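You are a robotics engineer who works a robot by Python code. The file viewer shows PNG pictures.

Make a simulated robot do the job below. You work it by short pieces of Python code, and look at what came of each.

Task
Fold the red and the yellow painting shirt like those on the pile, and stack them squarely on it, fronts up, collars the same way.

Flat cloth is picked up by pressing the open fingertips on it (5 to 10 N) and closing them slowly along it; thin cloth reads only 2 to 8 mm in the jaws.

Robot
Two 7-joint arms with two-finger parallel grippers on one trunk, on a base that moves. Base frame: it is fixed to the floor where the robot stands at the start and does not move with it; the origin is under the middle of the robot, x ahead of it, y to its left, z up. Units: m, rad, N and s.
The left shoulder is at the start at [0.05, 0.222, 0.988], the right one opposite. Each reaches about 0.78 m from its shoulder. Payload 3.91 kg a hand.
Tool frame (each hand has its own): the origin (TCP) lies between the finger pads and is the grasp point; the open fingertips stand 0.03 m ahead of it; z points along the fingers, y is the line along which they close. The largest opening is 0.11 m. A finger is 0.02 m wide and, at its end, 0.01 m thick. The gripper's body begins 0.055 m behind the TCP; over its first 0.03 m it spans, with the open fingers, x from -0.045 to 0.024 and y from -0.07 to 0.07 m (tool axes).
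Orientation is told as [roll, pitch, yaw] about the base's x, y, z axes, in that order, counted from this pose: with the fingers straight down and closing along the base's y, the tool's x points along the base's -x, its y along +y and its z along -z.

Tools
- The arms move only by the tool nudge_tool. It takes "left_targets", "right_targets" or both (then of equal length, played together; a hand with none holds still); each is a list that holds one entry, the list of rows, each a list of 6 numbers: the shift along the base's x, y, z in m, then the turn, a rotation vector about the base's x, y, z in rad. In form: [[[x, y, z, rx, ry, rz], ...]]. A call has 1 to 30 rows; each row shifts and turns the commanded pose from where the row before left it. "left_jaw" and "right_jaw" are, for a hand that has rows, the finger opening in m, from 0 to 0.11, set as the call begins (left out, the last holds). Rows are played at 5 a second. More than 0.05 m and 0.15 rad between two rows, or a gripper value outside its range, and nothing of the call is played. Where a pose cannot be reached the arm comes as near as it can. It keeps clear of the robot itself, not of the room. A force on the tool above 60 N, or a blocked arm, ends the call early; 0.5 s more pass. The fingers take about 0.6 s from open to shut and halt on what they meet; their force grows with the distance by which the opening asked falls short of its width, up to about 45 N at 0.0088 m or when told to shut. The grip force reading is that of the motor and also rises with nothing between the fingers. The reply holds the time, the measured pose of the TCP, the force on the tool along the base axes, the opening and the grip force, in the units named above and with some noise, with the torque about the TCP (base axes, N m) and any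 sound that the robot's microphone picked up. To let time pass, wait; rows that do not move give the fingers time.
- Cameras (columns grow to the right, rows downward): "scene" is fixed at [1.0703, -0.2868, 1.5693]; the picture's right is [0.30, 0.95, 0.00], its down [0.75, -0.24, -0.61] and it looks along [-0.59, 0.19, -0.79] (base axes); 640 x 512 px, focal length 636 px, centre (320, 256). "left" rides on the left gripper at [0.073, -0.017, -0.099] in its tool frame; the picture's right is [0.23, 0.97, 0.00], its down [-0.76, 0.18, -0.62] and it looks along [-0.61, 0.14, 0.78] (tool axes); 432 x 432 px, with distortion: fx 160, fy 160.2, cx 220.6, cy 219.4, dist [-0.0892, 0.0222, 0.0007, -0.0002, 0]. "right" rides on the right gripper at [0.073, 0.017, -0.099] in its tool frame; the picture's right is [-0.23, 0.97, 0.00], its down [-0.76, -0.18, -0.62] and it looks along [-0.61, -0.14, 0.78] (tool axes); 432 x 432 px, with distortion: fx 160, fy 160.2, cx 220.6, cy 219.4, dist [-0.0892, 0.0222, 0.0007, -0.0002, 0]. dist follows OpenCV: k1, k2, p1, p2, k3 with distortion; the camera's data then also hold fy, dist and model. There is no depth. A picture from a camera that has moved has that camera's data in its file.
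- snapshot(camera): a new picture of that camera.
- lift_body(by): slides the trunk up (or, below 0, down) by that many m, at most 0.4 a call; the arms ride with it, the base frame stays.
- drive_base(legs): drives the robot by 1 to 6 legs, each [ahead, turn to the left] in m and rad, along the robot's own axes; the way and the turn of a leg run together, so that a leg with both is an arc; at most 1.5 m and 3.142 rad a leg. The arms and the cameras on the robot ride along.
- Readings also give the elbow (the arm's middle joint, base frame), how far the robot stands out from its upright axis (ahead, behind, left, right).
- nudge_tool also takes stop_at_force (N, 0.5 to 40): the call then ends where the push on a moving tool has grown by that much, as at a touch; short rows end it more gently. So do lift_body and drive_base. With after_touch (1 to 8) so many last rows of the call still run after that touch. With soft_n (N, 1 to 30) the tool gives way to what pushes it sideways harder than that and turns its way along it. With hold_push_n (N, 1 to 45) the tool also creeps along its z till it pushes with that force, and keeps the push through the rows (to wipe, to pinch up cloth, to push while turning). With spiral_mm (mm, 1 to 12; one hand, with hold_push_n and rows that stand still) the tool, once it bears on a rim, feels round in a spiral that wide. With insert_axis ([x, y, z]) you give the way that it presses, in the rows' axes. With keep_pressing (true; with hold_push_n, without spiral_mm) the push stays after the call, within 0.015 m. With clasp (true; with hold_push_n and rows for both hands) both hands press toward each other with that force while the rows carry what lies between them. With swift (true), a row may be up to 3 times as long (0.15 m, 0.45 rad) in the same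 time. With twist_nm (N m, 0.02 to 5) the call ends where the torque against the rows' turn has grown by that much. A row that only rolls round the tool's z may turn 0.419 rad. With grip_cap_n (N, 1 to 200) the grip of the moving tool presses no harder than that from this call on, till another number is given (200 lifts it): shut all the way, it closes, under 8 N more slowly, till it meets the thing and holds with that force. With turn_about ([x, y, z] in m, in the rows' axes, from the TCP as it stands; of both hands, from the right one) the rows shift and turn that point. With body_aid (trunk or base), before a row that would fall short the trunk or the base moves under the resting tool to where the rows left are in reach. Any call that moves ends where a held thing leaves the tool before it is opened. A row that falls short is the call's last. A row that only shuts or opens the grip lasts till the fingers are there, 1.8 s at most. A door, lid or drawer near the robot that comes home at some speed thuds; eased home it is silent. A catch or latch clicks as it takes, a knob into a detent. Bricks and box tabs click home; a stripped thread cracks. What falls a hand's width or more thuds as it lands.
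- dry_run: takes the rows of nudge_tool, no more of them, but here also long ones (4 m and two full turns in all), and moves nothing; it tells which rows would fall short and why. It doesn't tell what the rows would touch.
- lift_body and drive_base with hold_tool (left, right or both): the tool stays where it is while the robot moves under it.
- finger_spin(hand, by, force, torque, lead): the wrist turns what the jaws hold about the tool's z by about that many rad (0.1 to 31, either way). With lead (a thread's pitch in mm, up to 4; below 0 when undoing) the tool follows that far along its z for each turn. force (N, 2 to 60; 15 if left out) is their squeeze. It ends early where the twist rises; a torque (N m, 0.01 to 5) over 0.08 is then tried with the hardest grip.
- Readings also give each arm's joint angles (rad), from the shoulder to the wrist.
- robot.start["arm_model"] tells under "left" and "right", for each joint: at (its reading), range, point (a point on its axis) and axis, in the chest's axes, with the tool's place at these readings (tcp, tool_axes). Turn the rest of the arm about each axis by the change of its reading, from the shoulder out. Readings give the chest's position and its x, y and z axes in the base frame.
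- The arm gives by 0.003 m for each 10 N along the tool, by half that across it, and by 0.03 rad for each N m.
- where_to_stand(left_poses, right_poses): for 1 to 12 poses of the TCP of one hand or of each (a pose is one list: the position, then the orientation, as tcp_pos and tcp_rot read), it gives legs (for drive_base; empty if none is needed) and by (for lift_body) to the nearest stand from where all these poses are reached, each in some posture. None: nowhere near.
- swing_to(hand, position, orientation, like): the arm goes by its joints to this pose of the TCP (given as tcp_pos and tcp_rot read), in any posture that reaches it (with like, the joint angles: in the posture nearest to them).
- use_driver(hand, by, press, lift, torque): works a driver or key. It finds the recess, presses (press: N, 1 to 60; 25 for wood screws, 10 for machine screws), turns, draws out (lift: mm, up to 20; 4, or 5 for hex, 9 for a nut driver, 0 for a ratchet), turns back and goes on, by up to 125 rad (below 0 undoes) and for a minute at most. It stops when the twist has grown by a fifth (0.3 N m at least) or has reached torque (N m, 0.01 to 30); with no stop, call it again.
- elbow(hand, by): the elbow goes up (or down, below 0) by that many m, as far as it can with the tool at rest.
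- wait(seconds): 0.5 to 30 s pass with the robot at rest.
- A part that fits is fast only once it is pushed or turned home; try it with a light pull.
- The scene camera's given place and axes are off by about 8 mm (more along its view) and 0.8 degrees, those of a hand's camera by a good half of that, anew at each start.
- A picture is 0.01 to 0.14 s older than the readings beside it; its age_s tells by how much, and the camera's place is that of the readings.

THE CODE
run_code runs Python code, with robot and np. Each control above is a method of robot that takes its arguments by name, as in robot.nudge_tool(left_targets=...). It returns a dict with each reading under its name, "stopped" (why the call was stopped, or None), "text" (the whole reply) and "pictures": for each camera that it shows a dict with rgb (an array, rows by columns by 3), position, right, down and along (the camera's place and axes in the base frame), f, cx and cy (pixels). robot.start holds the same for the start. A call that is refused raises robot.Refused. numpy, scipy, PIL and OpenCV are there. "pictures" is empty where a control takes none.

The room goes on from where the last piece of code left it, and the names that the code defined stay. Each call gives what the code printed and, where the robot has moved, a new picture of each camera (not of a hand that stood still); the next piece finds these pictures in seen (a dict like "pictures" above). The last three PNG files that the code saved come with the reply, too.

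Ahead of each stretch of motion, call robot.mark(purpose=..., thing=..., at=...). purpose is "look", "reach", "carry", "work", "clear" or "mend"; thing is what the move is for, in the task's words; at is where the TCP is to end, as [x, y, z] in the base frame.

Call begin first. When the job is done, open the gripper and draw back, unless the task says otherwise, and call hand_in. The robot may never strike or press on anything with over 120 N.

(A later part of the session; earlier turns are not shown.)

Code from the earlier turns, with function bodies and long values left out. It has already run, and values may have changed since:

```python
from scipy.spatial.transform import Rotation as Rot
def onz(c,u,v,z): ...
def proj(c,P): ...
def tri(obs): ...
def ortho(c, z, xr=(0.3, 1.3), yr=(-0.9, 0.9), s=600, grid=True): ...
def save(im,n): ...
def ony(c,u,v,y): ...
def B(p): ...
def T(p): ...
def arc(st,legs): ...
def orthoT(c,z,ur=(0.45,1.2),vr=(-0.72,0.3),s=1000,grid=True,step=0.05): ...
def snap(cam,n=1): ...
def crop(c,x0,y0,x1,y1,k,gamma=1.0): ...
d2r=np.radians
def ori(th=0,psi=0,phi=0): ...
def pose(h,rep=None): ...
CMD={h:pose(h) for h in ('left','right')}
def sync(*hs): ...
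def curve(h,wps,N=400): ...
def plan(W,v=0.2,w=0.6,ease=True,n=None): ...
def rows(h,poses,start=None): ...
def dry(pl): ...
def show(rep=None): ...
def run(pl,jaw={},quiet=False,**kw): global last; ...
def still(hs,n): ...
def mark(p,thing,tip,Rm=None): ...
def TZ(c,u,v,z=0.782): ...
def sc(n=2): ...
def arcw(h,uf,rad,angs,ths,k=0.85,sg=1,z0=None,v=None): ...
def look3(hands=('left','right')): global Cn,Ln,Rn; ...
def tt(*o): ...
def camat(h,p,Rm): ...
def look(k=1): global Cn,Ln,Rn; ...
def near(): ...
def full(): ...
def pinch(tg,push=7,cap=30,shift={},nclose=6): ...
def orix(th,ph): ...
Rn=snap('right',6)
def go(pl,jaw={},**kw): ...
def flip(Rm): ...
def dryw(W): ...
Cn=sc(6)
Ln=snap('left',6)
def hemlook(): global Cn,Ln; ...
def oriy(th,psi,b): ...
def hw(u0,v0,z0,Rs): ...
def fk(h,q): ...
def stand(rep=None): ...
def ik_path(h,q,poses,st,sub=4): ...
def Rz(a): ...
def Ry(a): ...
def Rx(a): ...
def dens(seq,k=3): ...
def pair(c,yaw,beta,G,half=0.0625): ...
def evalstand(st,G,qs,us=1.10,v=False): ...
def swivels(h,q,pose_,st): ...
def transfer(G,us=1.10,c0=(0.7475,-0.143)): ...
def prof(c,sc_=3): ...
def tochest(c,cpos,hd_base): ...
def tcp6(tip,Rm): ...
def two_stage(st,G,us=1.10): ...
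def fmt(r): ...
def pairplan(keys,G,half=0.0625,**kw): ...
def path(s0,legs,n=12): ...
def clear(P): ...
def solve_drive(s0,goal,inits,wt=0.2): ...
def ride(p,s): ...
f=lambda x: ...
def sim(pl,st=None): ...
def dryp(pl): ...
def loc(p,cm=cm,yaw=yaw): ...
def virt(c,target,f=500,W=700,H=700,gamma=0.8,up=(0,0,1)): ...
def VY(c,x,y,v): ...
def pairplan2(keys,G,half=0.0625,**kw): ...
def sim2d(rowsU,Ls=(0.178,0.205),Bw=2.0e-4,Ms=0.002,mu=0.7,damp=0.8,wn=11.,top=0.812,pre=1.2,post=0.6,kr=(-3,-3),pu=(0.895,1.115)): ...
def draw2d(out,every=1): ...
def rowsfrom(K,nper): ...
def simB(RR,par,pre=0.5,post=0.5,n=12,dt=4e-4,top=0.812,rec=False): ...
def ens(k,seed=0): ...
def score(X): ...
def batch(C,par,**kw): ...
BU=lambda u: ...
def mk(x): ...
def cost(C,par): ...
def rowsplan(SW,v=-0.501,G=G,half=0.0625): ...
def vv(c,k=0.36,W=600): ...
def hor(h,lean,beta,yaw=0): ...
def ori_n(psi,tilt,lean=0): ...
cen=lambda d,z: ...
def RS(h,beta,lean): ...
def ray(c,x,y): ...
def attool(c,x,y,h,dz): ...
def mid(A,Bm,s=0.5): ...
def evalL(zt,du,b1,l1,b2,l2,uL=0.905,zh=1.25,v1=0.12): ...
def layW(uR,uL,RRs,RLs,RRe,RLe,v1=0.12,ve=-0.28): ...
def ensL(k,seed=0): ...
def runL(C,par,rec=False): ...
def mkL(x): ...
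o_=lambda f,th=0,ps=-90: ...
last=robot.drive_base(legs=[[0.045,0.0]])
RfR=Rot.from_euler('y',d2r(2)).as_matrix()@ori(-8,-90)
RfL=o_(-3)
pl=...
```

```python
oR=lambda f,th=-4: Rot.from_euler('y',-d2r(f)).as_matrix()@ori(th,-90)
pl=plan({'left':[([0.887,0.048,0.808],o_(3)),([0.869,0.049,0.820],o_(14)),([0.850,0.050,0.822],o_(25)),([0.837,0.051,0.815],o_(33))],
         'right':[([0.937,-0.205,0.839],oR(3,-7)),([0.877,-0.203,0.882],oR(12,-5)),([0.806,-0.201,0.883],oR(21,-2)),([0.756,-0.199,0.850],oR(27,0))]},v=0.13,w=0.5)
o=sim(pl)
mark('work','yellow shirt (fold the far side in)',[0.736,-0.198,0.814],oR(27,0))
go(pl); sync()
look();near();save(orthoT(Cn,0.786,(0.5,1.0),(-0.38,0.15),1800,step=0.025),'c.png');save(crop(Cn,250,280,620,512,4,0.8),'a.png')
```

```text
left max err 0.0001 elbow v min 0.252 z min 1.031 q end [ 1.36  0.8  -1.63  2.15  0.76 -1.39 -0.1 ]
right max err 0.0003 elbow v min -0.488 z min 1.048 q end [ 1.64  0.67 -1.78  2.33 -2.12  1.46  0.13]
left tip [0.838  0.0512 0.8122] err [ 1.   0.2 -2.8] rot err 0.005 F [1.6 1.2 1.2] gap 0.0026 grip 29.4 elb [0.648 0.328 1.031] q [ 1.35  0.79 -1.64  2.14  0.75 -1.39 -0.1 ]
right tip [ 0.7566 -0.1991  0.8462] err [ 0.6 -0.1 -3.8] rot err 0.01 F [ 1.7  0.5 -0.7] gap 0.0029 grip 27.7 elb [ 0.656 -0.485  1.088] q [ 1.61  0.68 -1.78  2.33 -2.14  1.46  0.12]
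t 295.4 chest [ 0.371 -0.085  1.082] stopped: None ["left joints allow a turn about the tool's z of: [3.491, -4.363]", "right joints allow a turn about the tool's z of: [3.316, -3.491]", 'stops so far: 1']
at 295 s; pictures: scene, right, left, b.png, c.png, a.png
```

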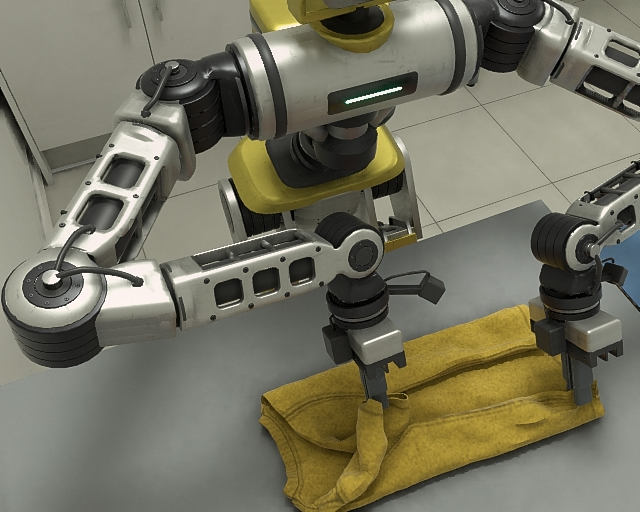

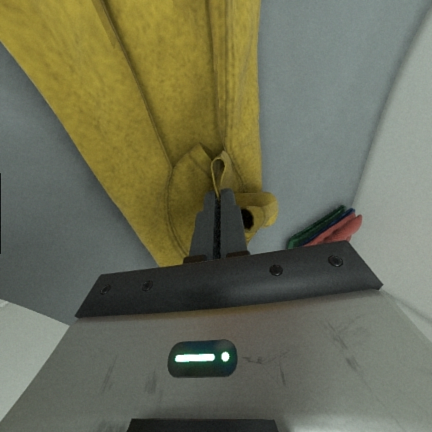

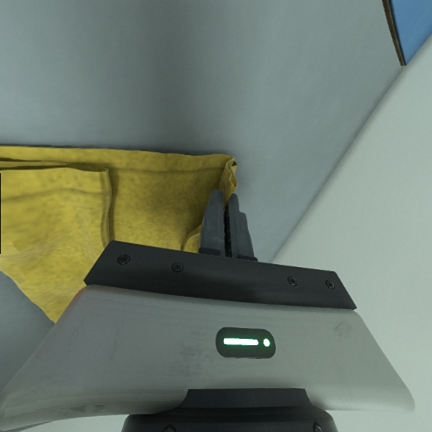

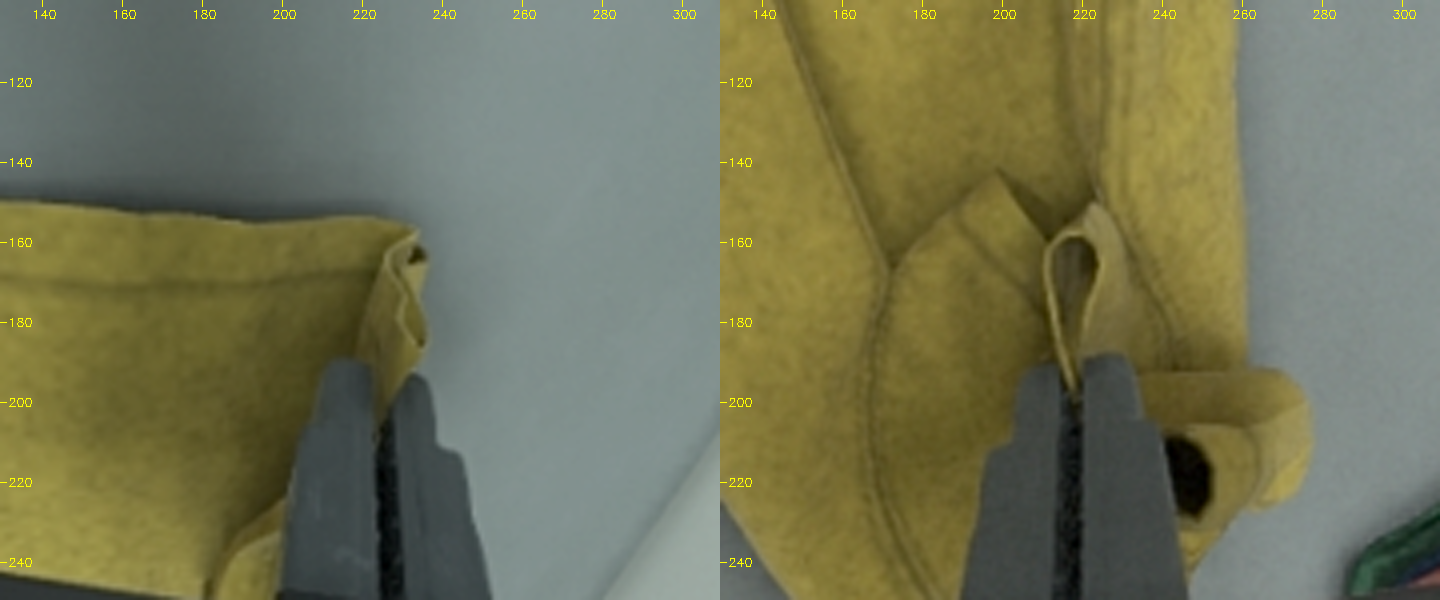

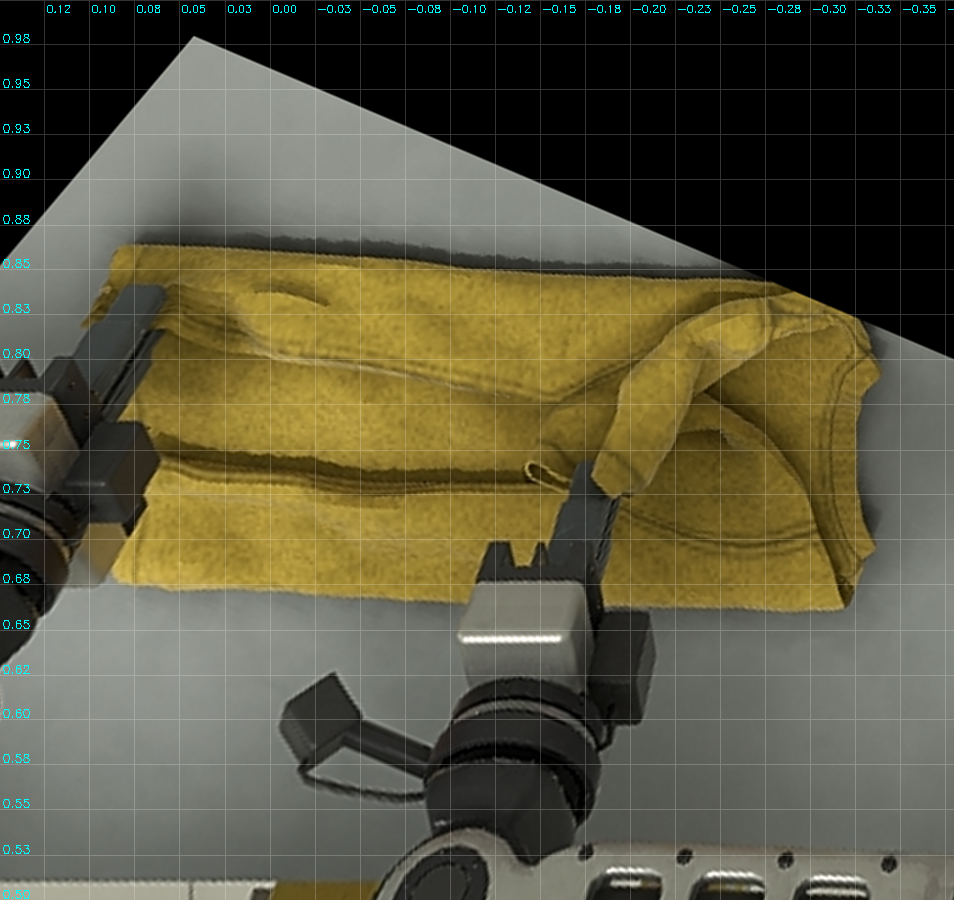

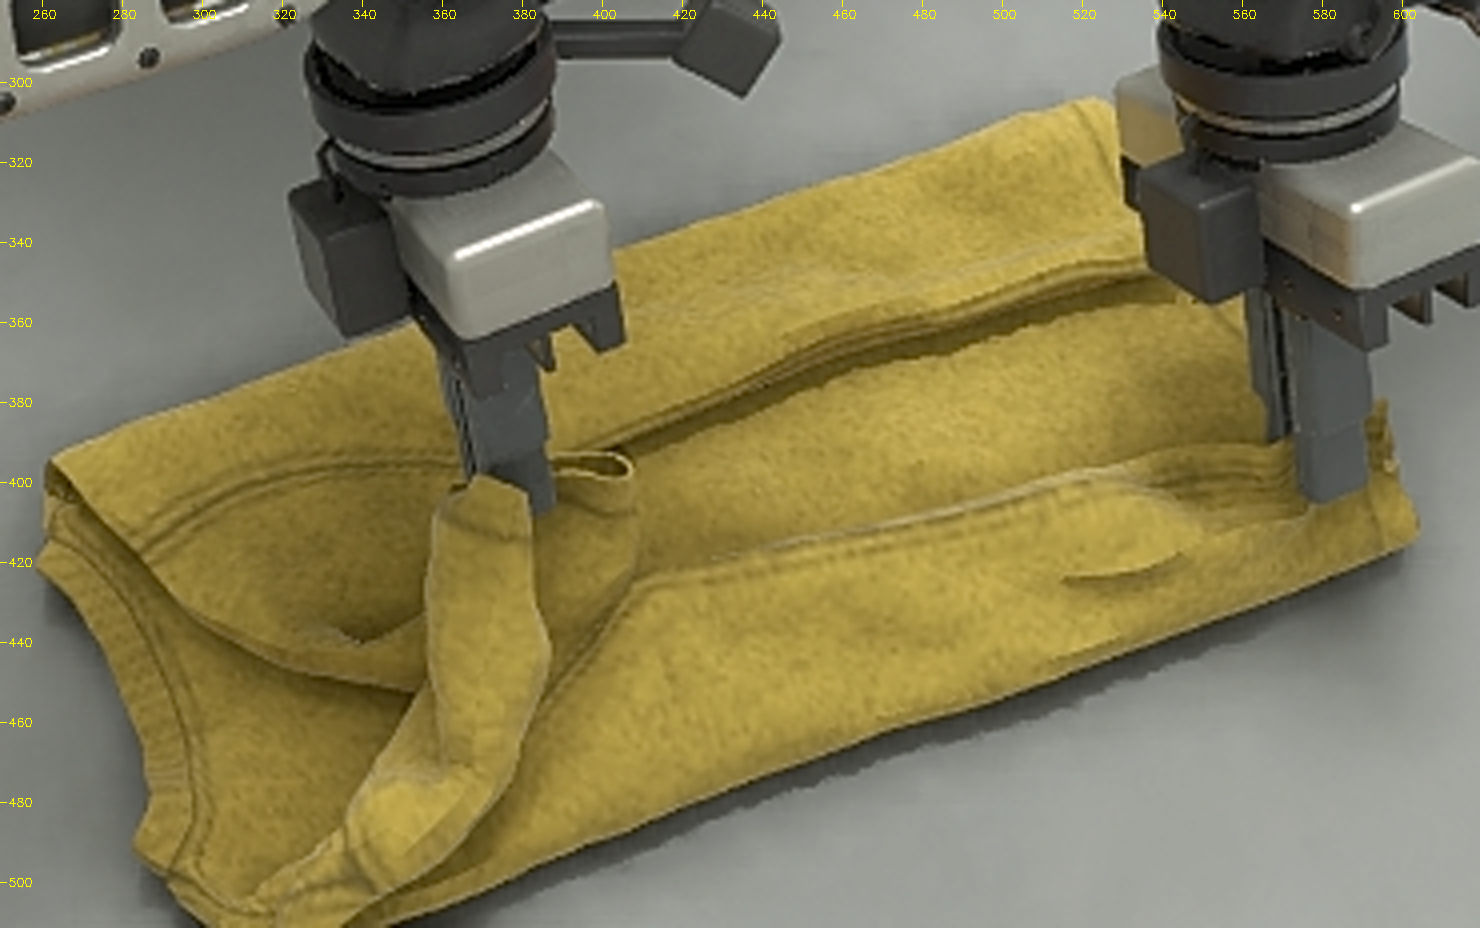

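```python
pl=plan({'left':[([0.831,0.051,0.805],o_(34)),([0.827,0.051,0.797],o_(34))],
         'right':[([0.745,-0.199,0.835],Rz(-20)@oR(28,0)),([0.735,-0.199,0.816],Rz(-40)@oR(28,0))]},v=0.06,w=0.5)
o=sim(pl)
go(pl)
look();near();save(orthoT(Cn,0.786,(0.5,1.0),(-0.38,0.15),1800,step=0.025),'c.png');save(crop(Cn,250,280,620,512,4,0.8),'a.png')
```

```text
left max err 0.0001 elbow v min 0.328 z min 1.022 q end [ 1.31  0.8  -1.67  2.17  0.66 -1.38 -0.05]
right max err 0.0003 elbow v min -0.481 z min 1.051 q end [ 1.48  0.41 -1.75  2.18 -2.08  1.82  0.88]
left tip [0.827  0.051  0.7969] err [-0.  -0.  -0.1] rot err 0.005 F [1.1 0.7 1.5] gap 0.0026 grip 29.4 elb [0.645 0.329 1.02 ] q [ 1.31  0.8  -1.66  2.17  0.67 -1.4  -0.05]
right tip [ 0.735  -0.1998  0.816 ] err [ 0.  -0.8 -0. ] rot err 0.004 F [-0.4  1.7 -1.2] gap 0.0029 grip 27.7 elb [ 0.696 -0.411  1.077] q [ 1.58  0.39 -1.84  2.18 -2.01  1.74  0.92]
t 297.7 chest [ 0.371 -0.085  1.078] stopped: None ["left joints allow a turn about the tool's z of: [3.491, -4.363]", "right joints allow a turn about the tool's z of: [2.269, -4.014]", 'stops so far: 1']
at 298 s; pictures: scene, right, left, b.png, c.png, a.png
```

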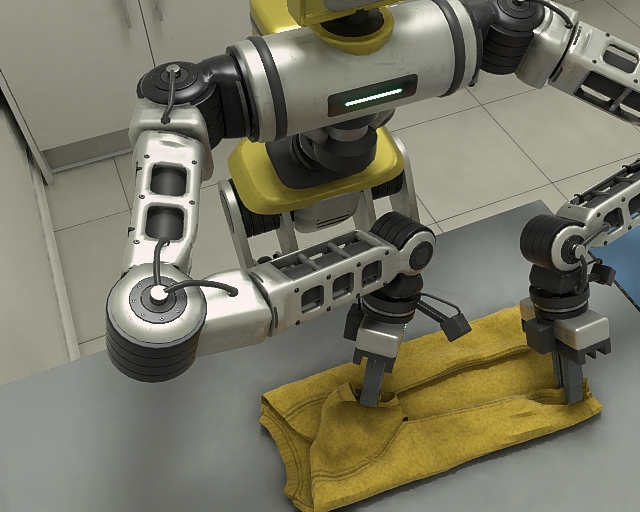

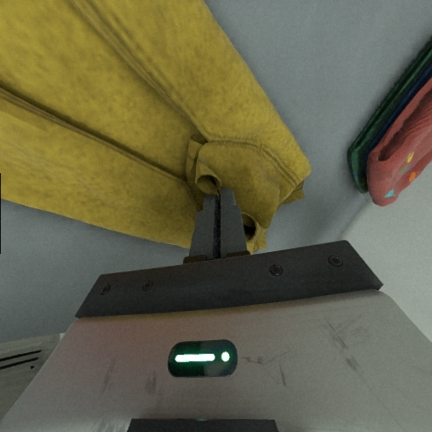

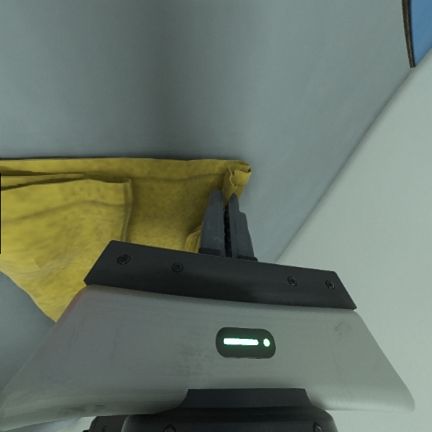

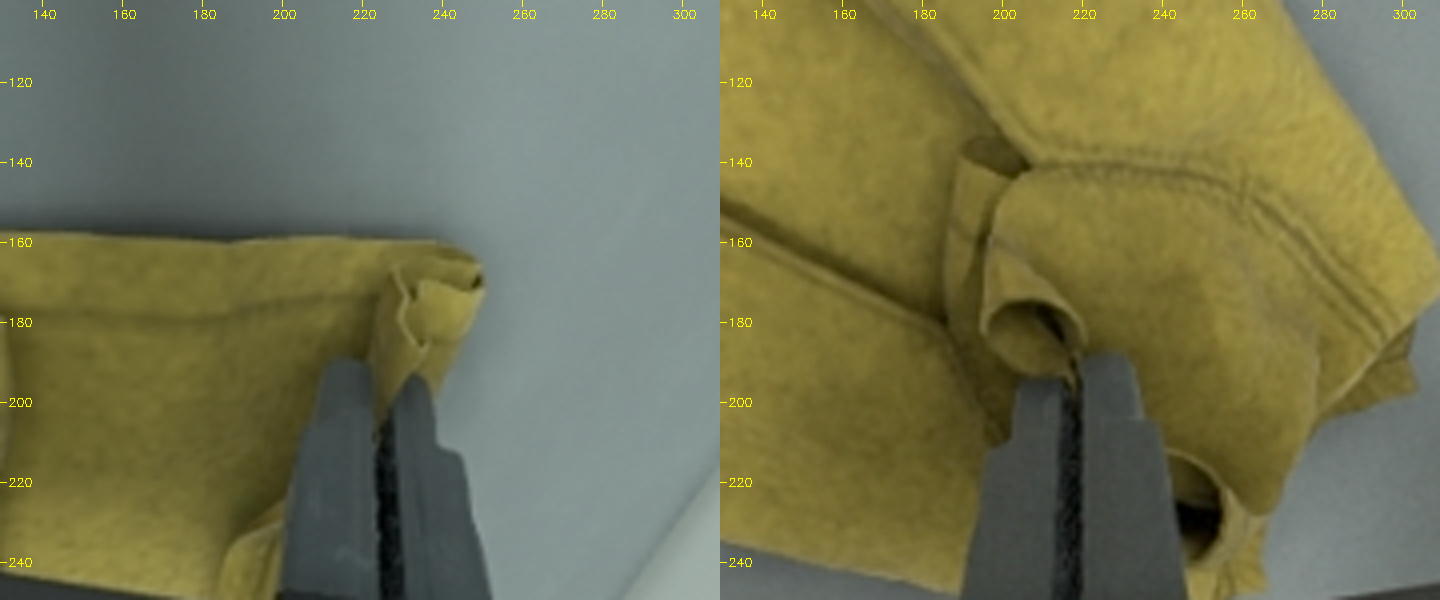

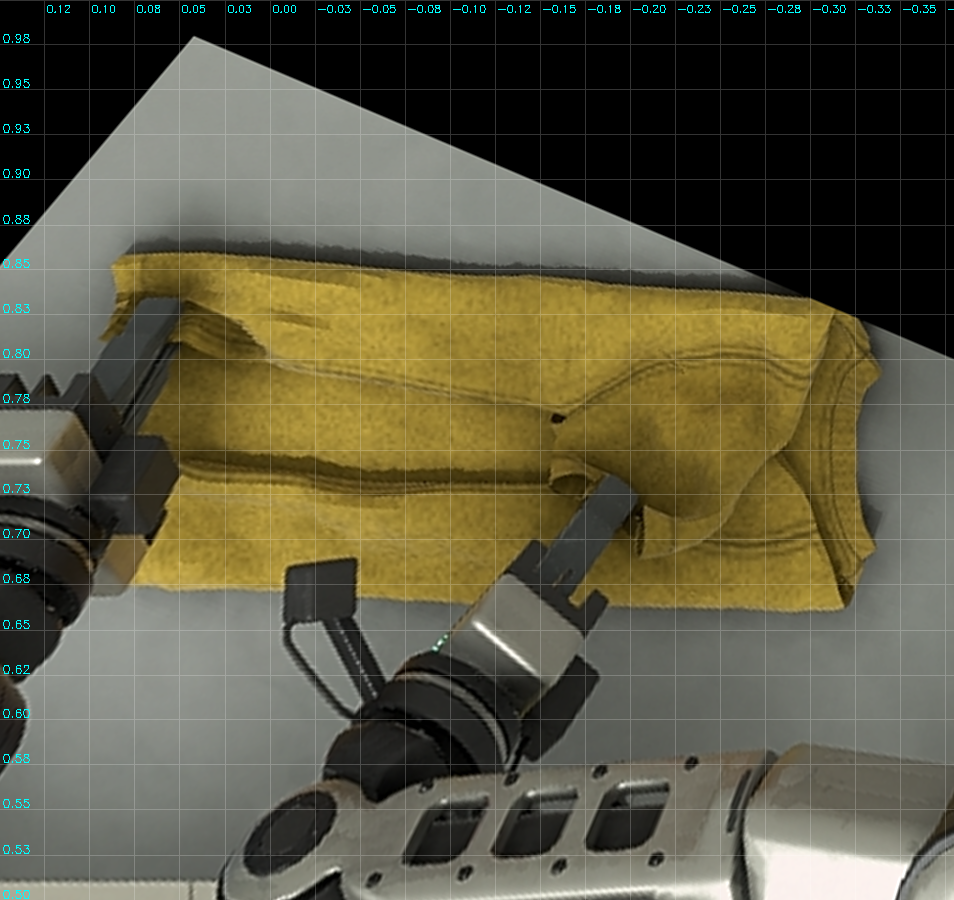

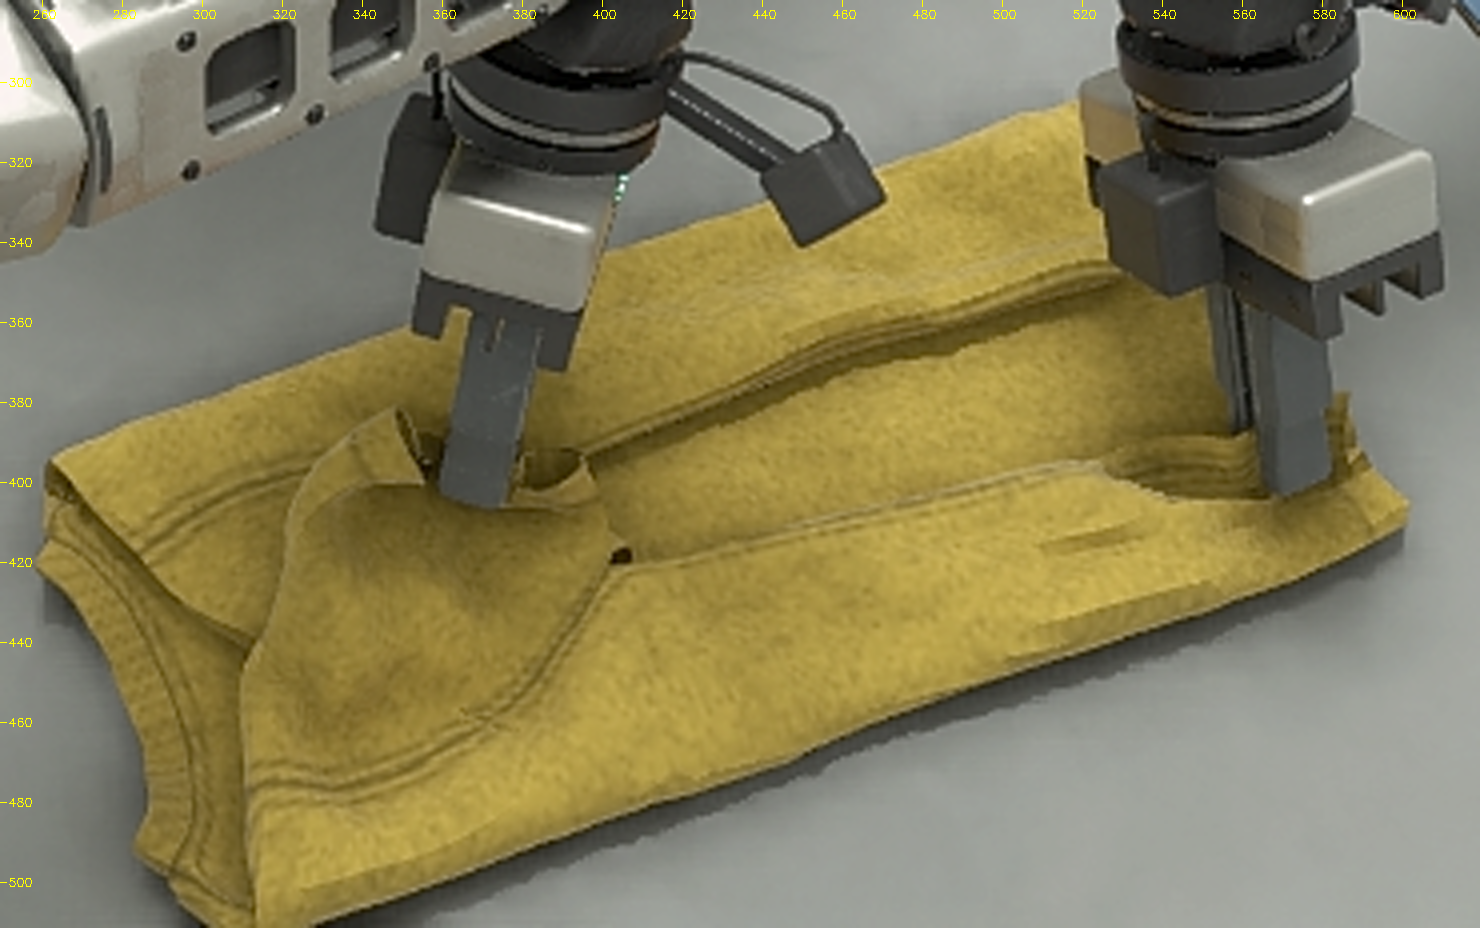

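```python
import inspect, linecache
show()
```

```text
left tip [0.827  0.051  0.7969] err [-0.  -0.  -0.1] rot err 0.005 F [1.1 0.7 1.5] gap 0.0026 grip 29.4 elb [0.645 0.329 1.02 ] q [ 1.31  0.8  -1.66  2.17  0.67 -1.4  -0.05]
right tip [ 0.735  -0.1998  0.816 ] err [ 0.  -0.8 -0. ] rot err 0.004 F [-0.4  1.7 -1.2] gap 0.0029 grip 27.7 elb [ 0.696 -0.411  1.077] q [ 1.58  0.39 -1.84  2.18 -2.01  1.74  0.92]
t 297.7 chest [ 0.371 -0.085  1.078] stopped: None ["left joints allow a turn about the tool's z of: [3.491, -4.363]", "right joints allow a turn about the tool's z of: [2.269, -4.014]", 'stops so far: 1']
at 298 s; pictures: none, as the robot has not moved
```

```python
look()
save(crop(Cn,60,60,560,460,2,0.9),'a.png'); near()
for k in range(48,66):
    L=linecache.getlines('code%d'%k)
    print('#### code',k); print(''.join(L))
```

```text
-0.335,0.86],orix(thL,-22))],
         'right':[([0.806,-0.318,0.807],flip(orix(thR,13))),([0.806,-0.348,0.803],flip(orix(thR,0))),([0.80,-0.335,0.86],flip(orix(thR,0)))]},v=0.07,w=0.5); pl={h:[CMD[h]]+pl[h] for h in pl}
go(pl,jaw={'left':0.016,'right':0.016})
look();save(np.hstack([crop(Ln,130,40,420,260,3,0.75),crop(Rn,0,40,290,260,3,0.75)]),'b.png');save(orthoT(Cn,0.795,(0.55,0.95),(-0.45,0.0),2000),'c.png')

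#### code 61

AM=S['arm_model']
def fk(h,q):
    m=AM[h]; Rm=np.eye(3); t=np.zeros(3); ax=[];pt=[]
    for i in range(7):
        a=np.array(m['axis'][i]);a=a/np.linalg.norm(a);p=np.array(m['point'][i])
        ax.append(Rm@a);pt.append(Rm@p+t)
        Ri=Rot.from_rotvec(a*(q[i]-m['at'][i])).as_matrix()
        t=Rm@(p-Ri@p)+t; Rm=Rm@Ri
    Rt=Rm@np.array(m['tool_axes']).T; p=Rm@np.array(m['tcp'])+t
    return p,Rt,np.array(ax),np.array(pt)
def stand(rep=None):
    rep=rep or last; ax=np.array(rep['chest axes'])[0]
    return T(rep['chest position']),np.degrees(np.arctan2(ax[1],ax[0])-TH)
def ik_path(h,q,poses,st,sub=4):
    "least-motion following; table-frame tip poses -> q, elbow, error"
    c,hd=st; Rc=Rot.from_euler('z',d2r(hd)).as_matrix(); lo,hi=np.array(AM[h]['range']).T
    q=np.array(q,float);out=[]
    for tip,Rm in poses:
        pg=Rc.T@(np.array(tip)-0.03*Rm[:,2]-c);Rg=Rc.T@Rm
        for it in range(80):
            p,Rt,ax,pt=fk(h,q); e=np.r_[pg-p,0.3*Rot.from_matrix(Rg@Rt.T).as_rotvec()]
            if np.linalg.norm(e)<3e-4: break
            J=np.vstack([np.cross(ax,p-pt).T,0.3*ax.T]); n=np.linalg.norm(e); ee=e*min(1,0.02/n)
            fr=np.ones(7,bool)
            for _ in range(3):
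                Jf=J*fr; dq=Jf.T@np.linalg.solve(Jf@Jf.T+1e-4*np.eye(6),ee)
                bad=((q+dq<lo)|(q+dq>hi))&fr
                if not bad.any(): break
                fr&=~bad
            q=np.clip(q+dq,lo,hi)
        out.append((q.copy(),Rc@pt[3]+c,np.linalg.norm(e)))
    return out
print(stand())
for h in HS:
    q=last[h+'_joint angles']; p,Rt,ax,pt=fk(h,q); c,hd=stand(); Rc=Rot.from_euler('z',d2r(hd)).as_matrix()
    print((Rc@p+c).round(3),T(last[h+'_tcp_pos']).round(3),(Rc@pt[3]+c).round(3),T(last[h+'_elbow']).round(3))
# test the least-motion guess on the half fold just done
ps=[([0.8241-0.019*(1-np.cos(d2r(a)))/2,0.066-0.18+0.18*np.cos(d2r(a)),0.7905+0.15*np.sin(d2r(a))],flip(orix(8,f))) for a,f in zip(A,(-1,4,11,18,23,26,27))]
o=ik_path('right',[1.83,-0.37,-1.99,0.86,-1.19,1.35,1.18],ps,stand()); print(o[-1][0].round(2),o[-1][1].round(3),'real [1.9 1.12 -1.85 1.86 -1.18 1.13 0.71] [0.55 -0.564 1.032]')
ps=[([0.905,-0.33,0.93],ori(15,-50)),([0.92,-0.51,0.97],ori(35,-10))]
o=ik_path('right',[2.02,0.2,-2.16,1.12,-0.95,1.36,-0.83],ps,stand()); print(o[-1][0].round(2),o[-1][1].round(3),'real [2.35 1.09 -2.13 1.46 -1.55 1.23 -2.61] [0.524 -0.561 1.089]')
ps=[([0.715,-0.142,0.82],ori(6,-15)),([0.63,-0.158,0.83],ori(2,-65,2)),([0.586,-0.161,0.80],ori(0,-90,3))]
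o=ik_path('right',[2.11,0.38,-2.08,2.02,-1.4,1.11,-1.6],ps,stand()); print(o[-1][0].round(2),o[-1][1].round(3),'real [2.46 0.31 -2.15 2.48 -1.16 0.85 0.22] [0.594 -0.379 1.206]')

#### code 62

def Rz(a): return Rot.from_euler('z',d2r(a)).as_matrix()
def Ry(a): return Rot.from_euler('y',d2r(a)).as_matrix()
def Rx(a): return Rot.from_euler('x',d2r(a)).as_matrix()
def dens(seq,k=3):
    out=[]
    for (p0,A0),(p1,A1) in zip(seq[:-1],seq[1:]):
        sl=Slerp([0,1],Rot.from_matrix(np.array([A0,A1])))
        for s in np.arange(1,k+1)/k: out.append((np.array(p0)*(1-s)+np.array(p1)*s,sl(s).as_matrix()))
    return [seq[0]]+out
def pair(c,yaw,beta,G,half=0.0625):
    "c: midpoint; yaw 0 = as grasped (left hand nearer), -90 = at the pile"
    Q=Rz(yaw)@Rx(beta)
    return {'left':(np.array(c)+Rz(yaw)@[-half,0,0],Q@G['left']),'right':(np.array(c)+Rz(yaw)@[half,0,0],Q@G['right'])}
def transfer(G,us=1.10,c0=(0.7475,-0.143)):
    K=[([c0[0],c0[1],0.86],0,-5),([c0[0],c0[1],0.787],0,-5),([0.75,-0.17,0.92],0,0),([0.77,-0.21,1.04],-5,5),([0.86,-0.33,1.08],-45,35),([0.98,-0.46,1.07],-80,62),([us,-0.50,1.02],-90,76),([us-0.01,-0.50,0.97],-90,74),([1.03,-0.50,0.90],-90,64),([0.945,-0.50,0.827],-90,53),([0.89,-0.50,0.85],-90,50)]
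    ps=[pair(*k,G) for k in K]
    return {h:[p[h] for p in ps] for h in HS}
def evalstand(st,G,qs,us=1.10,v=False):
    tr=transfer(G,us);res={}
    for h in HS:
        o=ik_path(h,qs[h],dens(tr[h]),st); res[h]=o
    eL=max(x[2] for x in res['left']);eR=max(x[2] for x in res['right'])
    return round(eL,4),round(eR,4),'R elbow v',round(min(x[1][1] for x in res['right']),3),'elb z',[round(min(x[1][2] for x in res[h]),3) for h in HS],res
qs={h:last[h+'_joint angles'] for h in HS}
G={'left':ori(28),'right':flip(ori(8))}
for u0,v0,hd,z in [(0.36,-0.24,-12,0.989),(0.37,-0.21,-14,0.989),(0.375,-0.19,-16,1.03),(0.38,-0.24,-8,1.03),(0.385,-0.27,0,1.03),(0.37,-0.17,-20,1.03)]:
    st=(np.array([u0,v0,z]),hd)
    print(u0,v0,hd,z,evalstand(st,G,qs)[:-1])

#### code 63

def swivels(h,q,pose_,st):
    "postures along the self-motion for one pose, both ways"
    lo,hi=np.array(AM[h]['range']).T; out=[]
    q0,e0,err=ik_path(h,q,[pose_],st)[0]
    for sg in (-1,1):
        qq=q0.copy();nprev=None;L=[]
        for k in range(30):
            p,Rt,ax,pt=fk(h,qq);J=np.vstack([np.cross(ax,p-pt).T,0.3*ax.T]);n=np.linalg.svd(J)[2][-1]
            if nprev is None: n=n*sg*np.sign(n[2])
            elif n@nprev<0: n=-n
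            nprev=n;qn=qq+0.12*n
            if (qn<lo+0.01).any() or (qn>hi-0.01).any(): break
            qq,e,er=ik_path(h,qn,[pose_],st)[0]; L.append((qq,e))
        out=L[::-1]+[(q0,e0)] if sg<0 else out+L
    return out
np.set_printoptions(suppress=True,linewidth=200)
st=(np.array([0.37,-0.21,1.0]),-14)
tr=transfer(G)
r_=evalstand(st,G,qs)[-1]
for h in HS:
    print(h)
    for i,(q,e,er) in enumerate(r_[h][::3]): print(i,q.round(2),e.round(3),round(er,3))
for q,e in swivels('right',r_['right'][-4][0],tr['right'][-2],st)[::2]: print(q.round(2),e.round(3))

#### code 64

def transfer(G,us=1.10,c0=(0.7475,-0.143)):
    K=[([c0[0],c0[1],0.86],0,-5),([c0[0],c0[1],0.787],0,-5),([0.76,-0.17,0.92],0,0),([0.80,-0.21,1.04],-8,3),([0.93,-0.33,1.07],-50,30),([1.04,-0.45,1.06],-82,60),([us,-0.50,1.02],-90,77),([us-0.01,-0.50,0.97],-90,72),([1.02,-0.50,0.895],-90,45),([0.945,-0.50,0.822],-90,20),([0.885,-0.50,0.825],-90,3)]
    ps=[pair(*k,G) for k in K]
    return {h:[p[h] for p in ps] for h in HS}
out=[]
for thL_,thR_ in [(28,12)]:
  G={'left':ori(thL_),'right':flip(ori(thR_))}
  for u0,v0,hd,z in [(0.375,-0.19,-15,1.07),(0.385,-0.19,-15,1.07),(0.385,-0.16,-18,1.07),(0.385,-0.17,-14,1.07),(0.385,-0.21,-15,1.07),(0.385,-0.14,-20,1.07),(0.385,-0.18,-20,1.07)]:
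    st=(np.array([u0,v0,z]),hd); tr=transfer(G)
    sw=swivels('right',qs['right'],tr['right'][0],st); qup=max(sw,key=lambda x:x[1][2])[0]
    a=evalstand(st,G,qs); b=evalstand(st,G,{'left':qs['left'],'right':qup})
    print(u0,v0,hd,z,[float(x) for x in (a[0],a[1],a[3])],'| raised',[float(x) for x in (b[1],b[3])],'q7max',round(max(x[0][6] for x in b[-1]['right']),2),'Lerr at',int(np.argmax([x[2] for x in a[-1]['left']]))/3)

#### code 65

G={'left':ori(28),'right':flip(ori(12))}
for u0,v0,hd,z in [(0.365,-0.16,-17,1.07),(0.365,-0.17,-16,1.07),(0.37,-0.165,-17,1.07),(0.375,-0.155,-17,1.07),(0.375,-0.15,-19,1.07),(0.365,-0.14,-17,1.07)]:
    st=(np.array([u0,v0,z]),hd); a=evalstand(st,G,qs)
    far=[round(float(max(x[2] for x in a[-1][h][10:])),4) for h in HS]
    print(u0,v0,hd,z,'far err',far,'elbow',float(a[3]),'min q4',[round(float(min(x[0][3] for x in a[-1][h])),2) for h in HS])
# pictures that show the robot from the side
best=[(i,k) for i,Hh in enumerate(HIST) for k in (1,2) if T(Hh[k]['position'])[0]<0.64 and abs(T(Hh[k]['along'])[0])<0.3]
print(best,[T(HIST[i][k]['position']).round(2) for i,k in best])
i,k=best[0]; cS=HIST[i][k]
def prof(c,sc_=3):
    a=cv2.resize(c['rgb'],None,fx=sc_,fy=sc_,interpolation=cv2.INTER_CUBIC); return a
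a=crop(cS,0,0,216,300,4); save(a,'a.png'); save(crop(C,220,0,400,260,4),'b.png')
at 298 s; pictures: a.png, b.png
```

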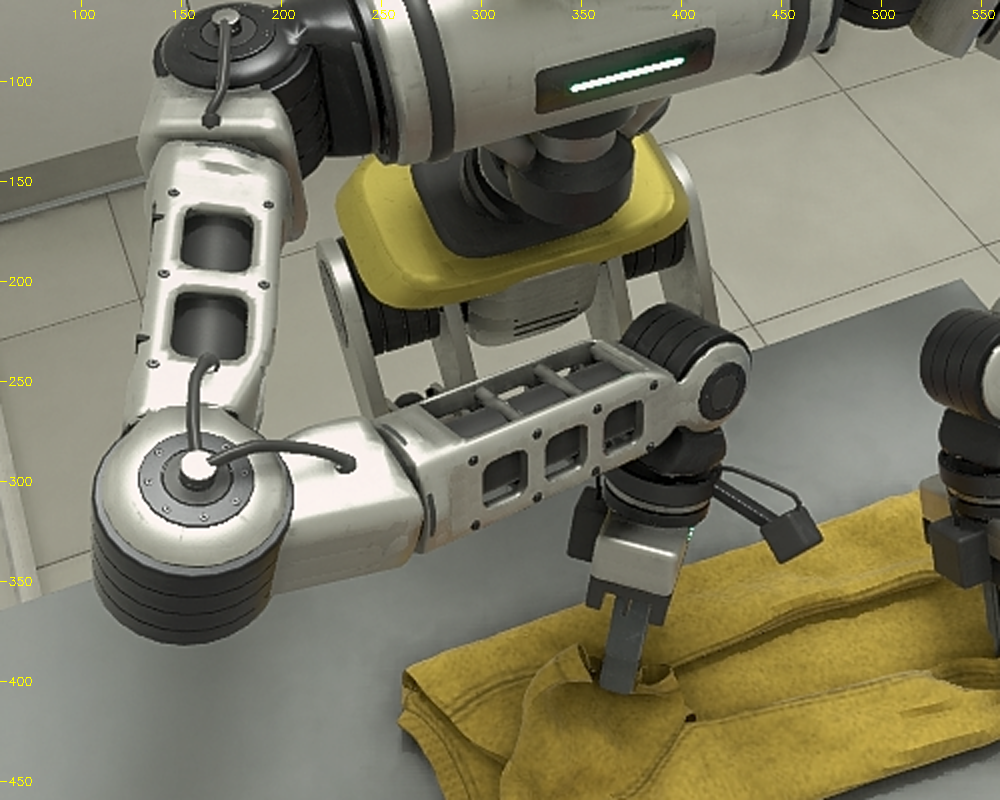

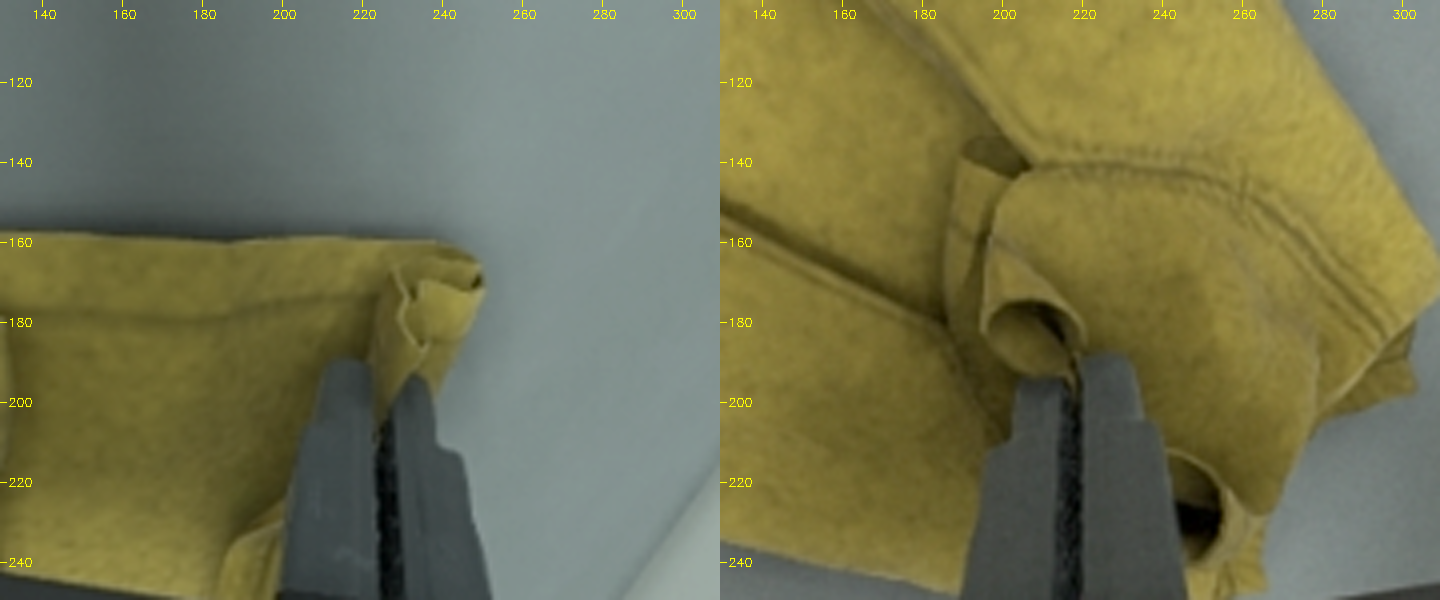

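```python
ks=[k for k in range(100,220) if linecache.getlines('code%d'%k)]
print(ks[-1])
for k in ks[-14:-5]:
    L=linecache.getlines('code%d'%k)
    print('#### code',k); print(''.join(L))
save(crop(Cn,0,0,640,512,2,0.9),'a.png'); save(orthoT(Cn,0.795,(0.55,0.95),(-0.45,0.15),1800),'c.png')
save(np.hstack([crop(Ln,0,0,432,432,2,0.8),crop(Rn,0,0,432,432,2,0.8)]),'b.png')
```

```text
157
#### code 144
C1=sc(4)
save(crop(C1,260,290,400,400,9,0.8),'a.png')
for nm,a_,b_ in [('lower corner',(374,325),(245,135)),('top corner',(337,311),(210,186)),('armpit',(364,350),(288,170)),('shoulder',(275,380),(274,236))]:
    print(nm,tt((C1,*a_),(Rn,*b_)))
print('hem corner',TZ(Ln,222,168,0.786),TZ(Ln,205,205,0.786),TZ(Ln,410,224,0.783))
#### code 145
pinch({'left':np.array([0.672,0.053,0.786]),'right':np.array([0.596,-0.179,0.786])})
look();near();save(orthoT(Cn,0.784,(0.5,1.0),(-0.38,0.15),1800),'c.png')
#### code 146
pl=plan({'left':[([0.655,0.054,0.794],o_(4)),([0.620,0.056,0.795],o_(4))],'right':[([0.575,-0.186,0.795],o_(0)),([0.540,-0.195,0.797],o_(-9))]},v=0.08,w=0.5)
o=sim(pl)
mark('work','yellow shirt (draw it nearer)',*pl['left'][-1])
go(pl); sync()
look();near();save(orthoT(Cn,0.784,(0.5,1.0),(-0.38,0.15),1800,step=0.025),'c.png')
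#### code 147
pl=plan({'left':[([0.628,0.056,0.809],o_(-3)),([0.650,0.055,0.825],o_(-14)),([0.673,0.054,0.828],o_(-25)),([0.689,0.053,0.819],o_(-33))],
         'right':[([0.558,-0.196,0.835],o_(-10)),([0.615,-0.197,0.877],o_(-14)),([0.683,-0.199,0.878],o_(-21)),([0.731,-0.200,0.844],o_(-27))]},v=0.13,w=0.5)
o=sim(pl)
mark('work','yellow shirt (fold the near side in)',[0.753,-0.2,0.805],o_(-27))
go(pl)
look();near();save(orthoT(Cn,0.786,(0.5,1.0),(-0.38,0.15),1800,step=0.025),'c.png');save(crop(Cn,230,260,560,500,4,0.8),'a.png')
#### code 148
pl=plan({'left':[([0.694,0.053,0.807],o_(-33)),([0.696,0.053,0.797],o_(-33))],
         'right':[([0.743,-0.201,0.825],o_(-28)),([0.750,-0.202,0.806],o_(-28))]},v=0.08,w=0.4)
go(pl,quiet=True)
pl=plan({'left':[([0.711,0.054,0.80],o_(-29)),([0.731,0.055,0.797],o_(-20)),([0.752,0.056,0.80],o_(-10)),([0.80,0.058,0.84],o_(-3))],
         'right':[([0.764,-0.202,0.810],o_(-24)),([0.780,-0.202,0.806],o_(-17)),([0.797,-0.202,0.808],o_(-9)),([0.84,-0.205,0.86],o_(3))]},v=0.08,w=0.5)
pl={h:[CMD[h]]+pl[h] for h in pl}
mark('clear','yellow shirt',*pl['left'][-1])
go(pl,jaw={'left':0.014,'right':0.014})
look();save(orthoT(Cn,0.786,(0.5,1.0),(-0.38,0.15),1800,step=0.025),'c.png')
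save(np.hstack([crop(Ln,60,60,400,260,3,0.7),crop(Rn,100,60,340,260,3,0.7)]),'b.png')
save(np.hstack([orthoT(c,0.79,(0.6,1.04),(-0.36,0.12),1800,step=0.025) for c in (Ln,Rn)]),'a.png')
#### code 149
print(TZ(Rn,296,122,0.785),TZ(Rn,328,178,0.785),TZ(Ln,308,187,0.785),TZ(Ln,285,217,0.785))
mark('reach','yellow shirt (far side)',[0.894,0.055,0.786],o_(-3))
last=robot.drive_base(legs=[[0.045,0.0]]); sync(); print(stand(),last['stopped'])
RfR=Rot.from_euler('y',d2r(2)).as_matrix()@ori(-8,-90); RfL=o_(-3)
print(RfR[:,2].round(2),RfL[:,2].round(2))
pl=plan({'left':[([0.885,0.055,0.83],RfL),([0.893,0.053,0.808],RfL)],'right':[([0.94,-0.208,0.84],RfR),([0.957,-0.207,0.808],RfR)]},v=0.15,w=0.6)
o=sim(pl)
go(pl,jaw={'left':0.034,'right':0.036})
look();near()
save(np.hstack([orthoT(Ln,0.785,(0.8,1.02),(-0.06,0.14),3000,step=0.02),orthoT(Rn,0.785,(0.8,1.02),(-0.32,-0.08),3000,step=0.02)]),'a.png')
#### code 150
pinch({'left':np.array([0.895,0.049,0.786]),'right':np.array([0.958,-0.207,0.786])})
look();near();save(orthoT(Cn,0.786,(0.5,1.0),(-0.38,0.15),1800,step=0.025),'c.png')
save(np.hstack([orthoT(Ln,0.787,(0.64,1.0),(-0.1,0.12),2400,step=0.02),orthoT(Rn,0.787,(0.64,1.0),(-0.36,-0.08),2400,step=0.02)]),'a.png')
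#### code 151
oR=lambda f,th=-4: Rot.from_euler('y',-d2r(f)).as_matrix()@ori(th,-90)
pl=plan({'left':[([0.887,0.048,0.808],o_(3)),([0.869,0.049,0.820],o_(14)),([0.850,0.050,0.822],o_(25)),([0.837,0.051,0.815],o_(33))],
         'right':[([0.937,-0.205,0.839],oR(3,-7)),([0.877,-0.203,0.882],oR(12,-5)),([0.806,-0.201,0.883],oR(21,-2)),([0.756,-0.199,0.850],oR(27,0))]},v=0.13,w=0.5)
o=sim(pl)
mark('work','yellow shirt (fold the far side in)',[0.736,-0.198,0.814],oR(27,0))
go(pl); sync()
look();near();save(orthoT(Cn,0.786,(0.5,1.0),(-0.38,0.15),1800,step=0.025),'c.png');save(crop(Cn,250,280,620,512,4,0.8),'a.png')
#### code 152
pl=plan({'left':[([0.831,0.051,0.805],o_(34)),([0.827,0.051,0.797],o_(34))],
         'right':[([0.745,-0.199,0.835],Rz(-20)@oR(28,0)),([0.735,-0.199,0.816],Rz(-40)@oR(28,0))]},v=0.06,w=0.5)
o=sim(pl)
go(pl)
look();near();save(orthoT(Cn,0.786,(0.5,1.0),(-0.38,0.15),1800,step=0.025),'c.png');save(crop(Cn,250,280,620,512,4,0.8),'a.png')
at 298 s; pictures: a.png, c.png, b.png
```

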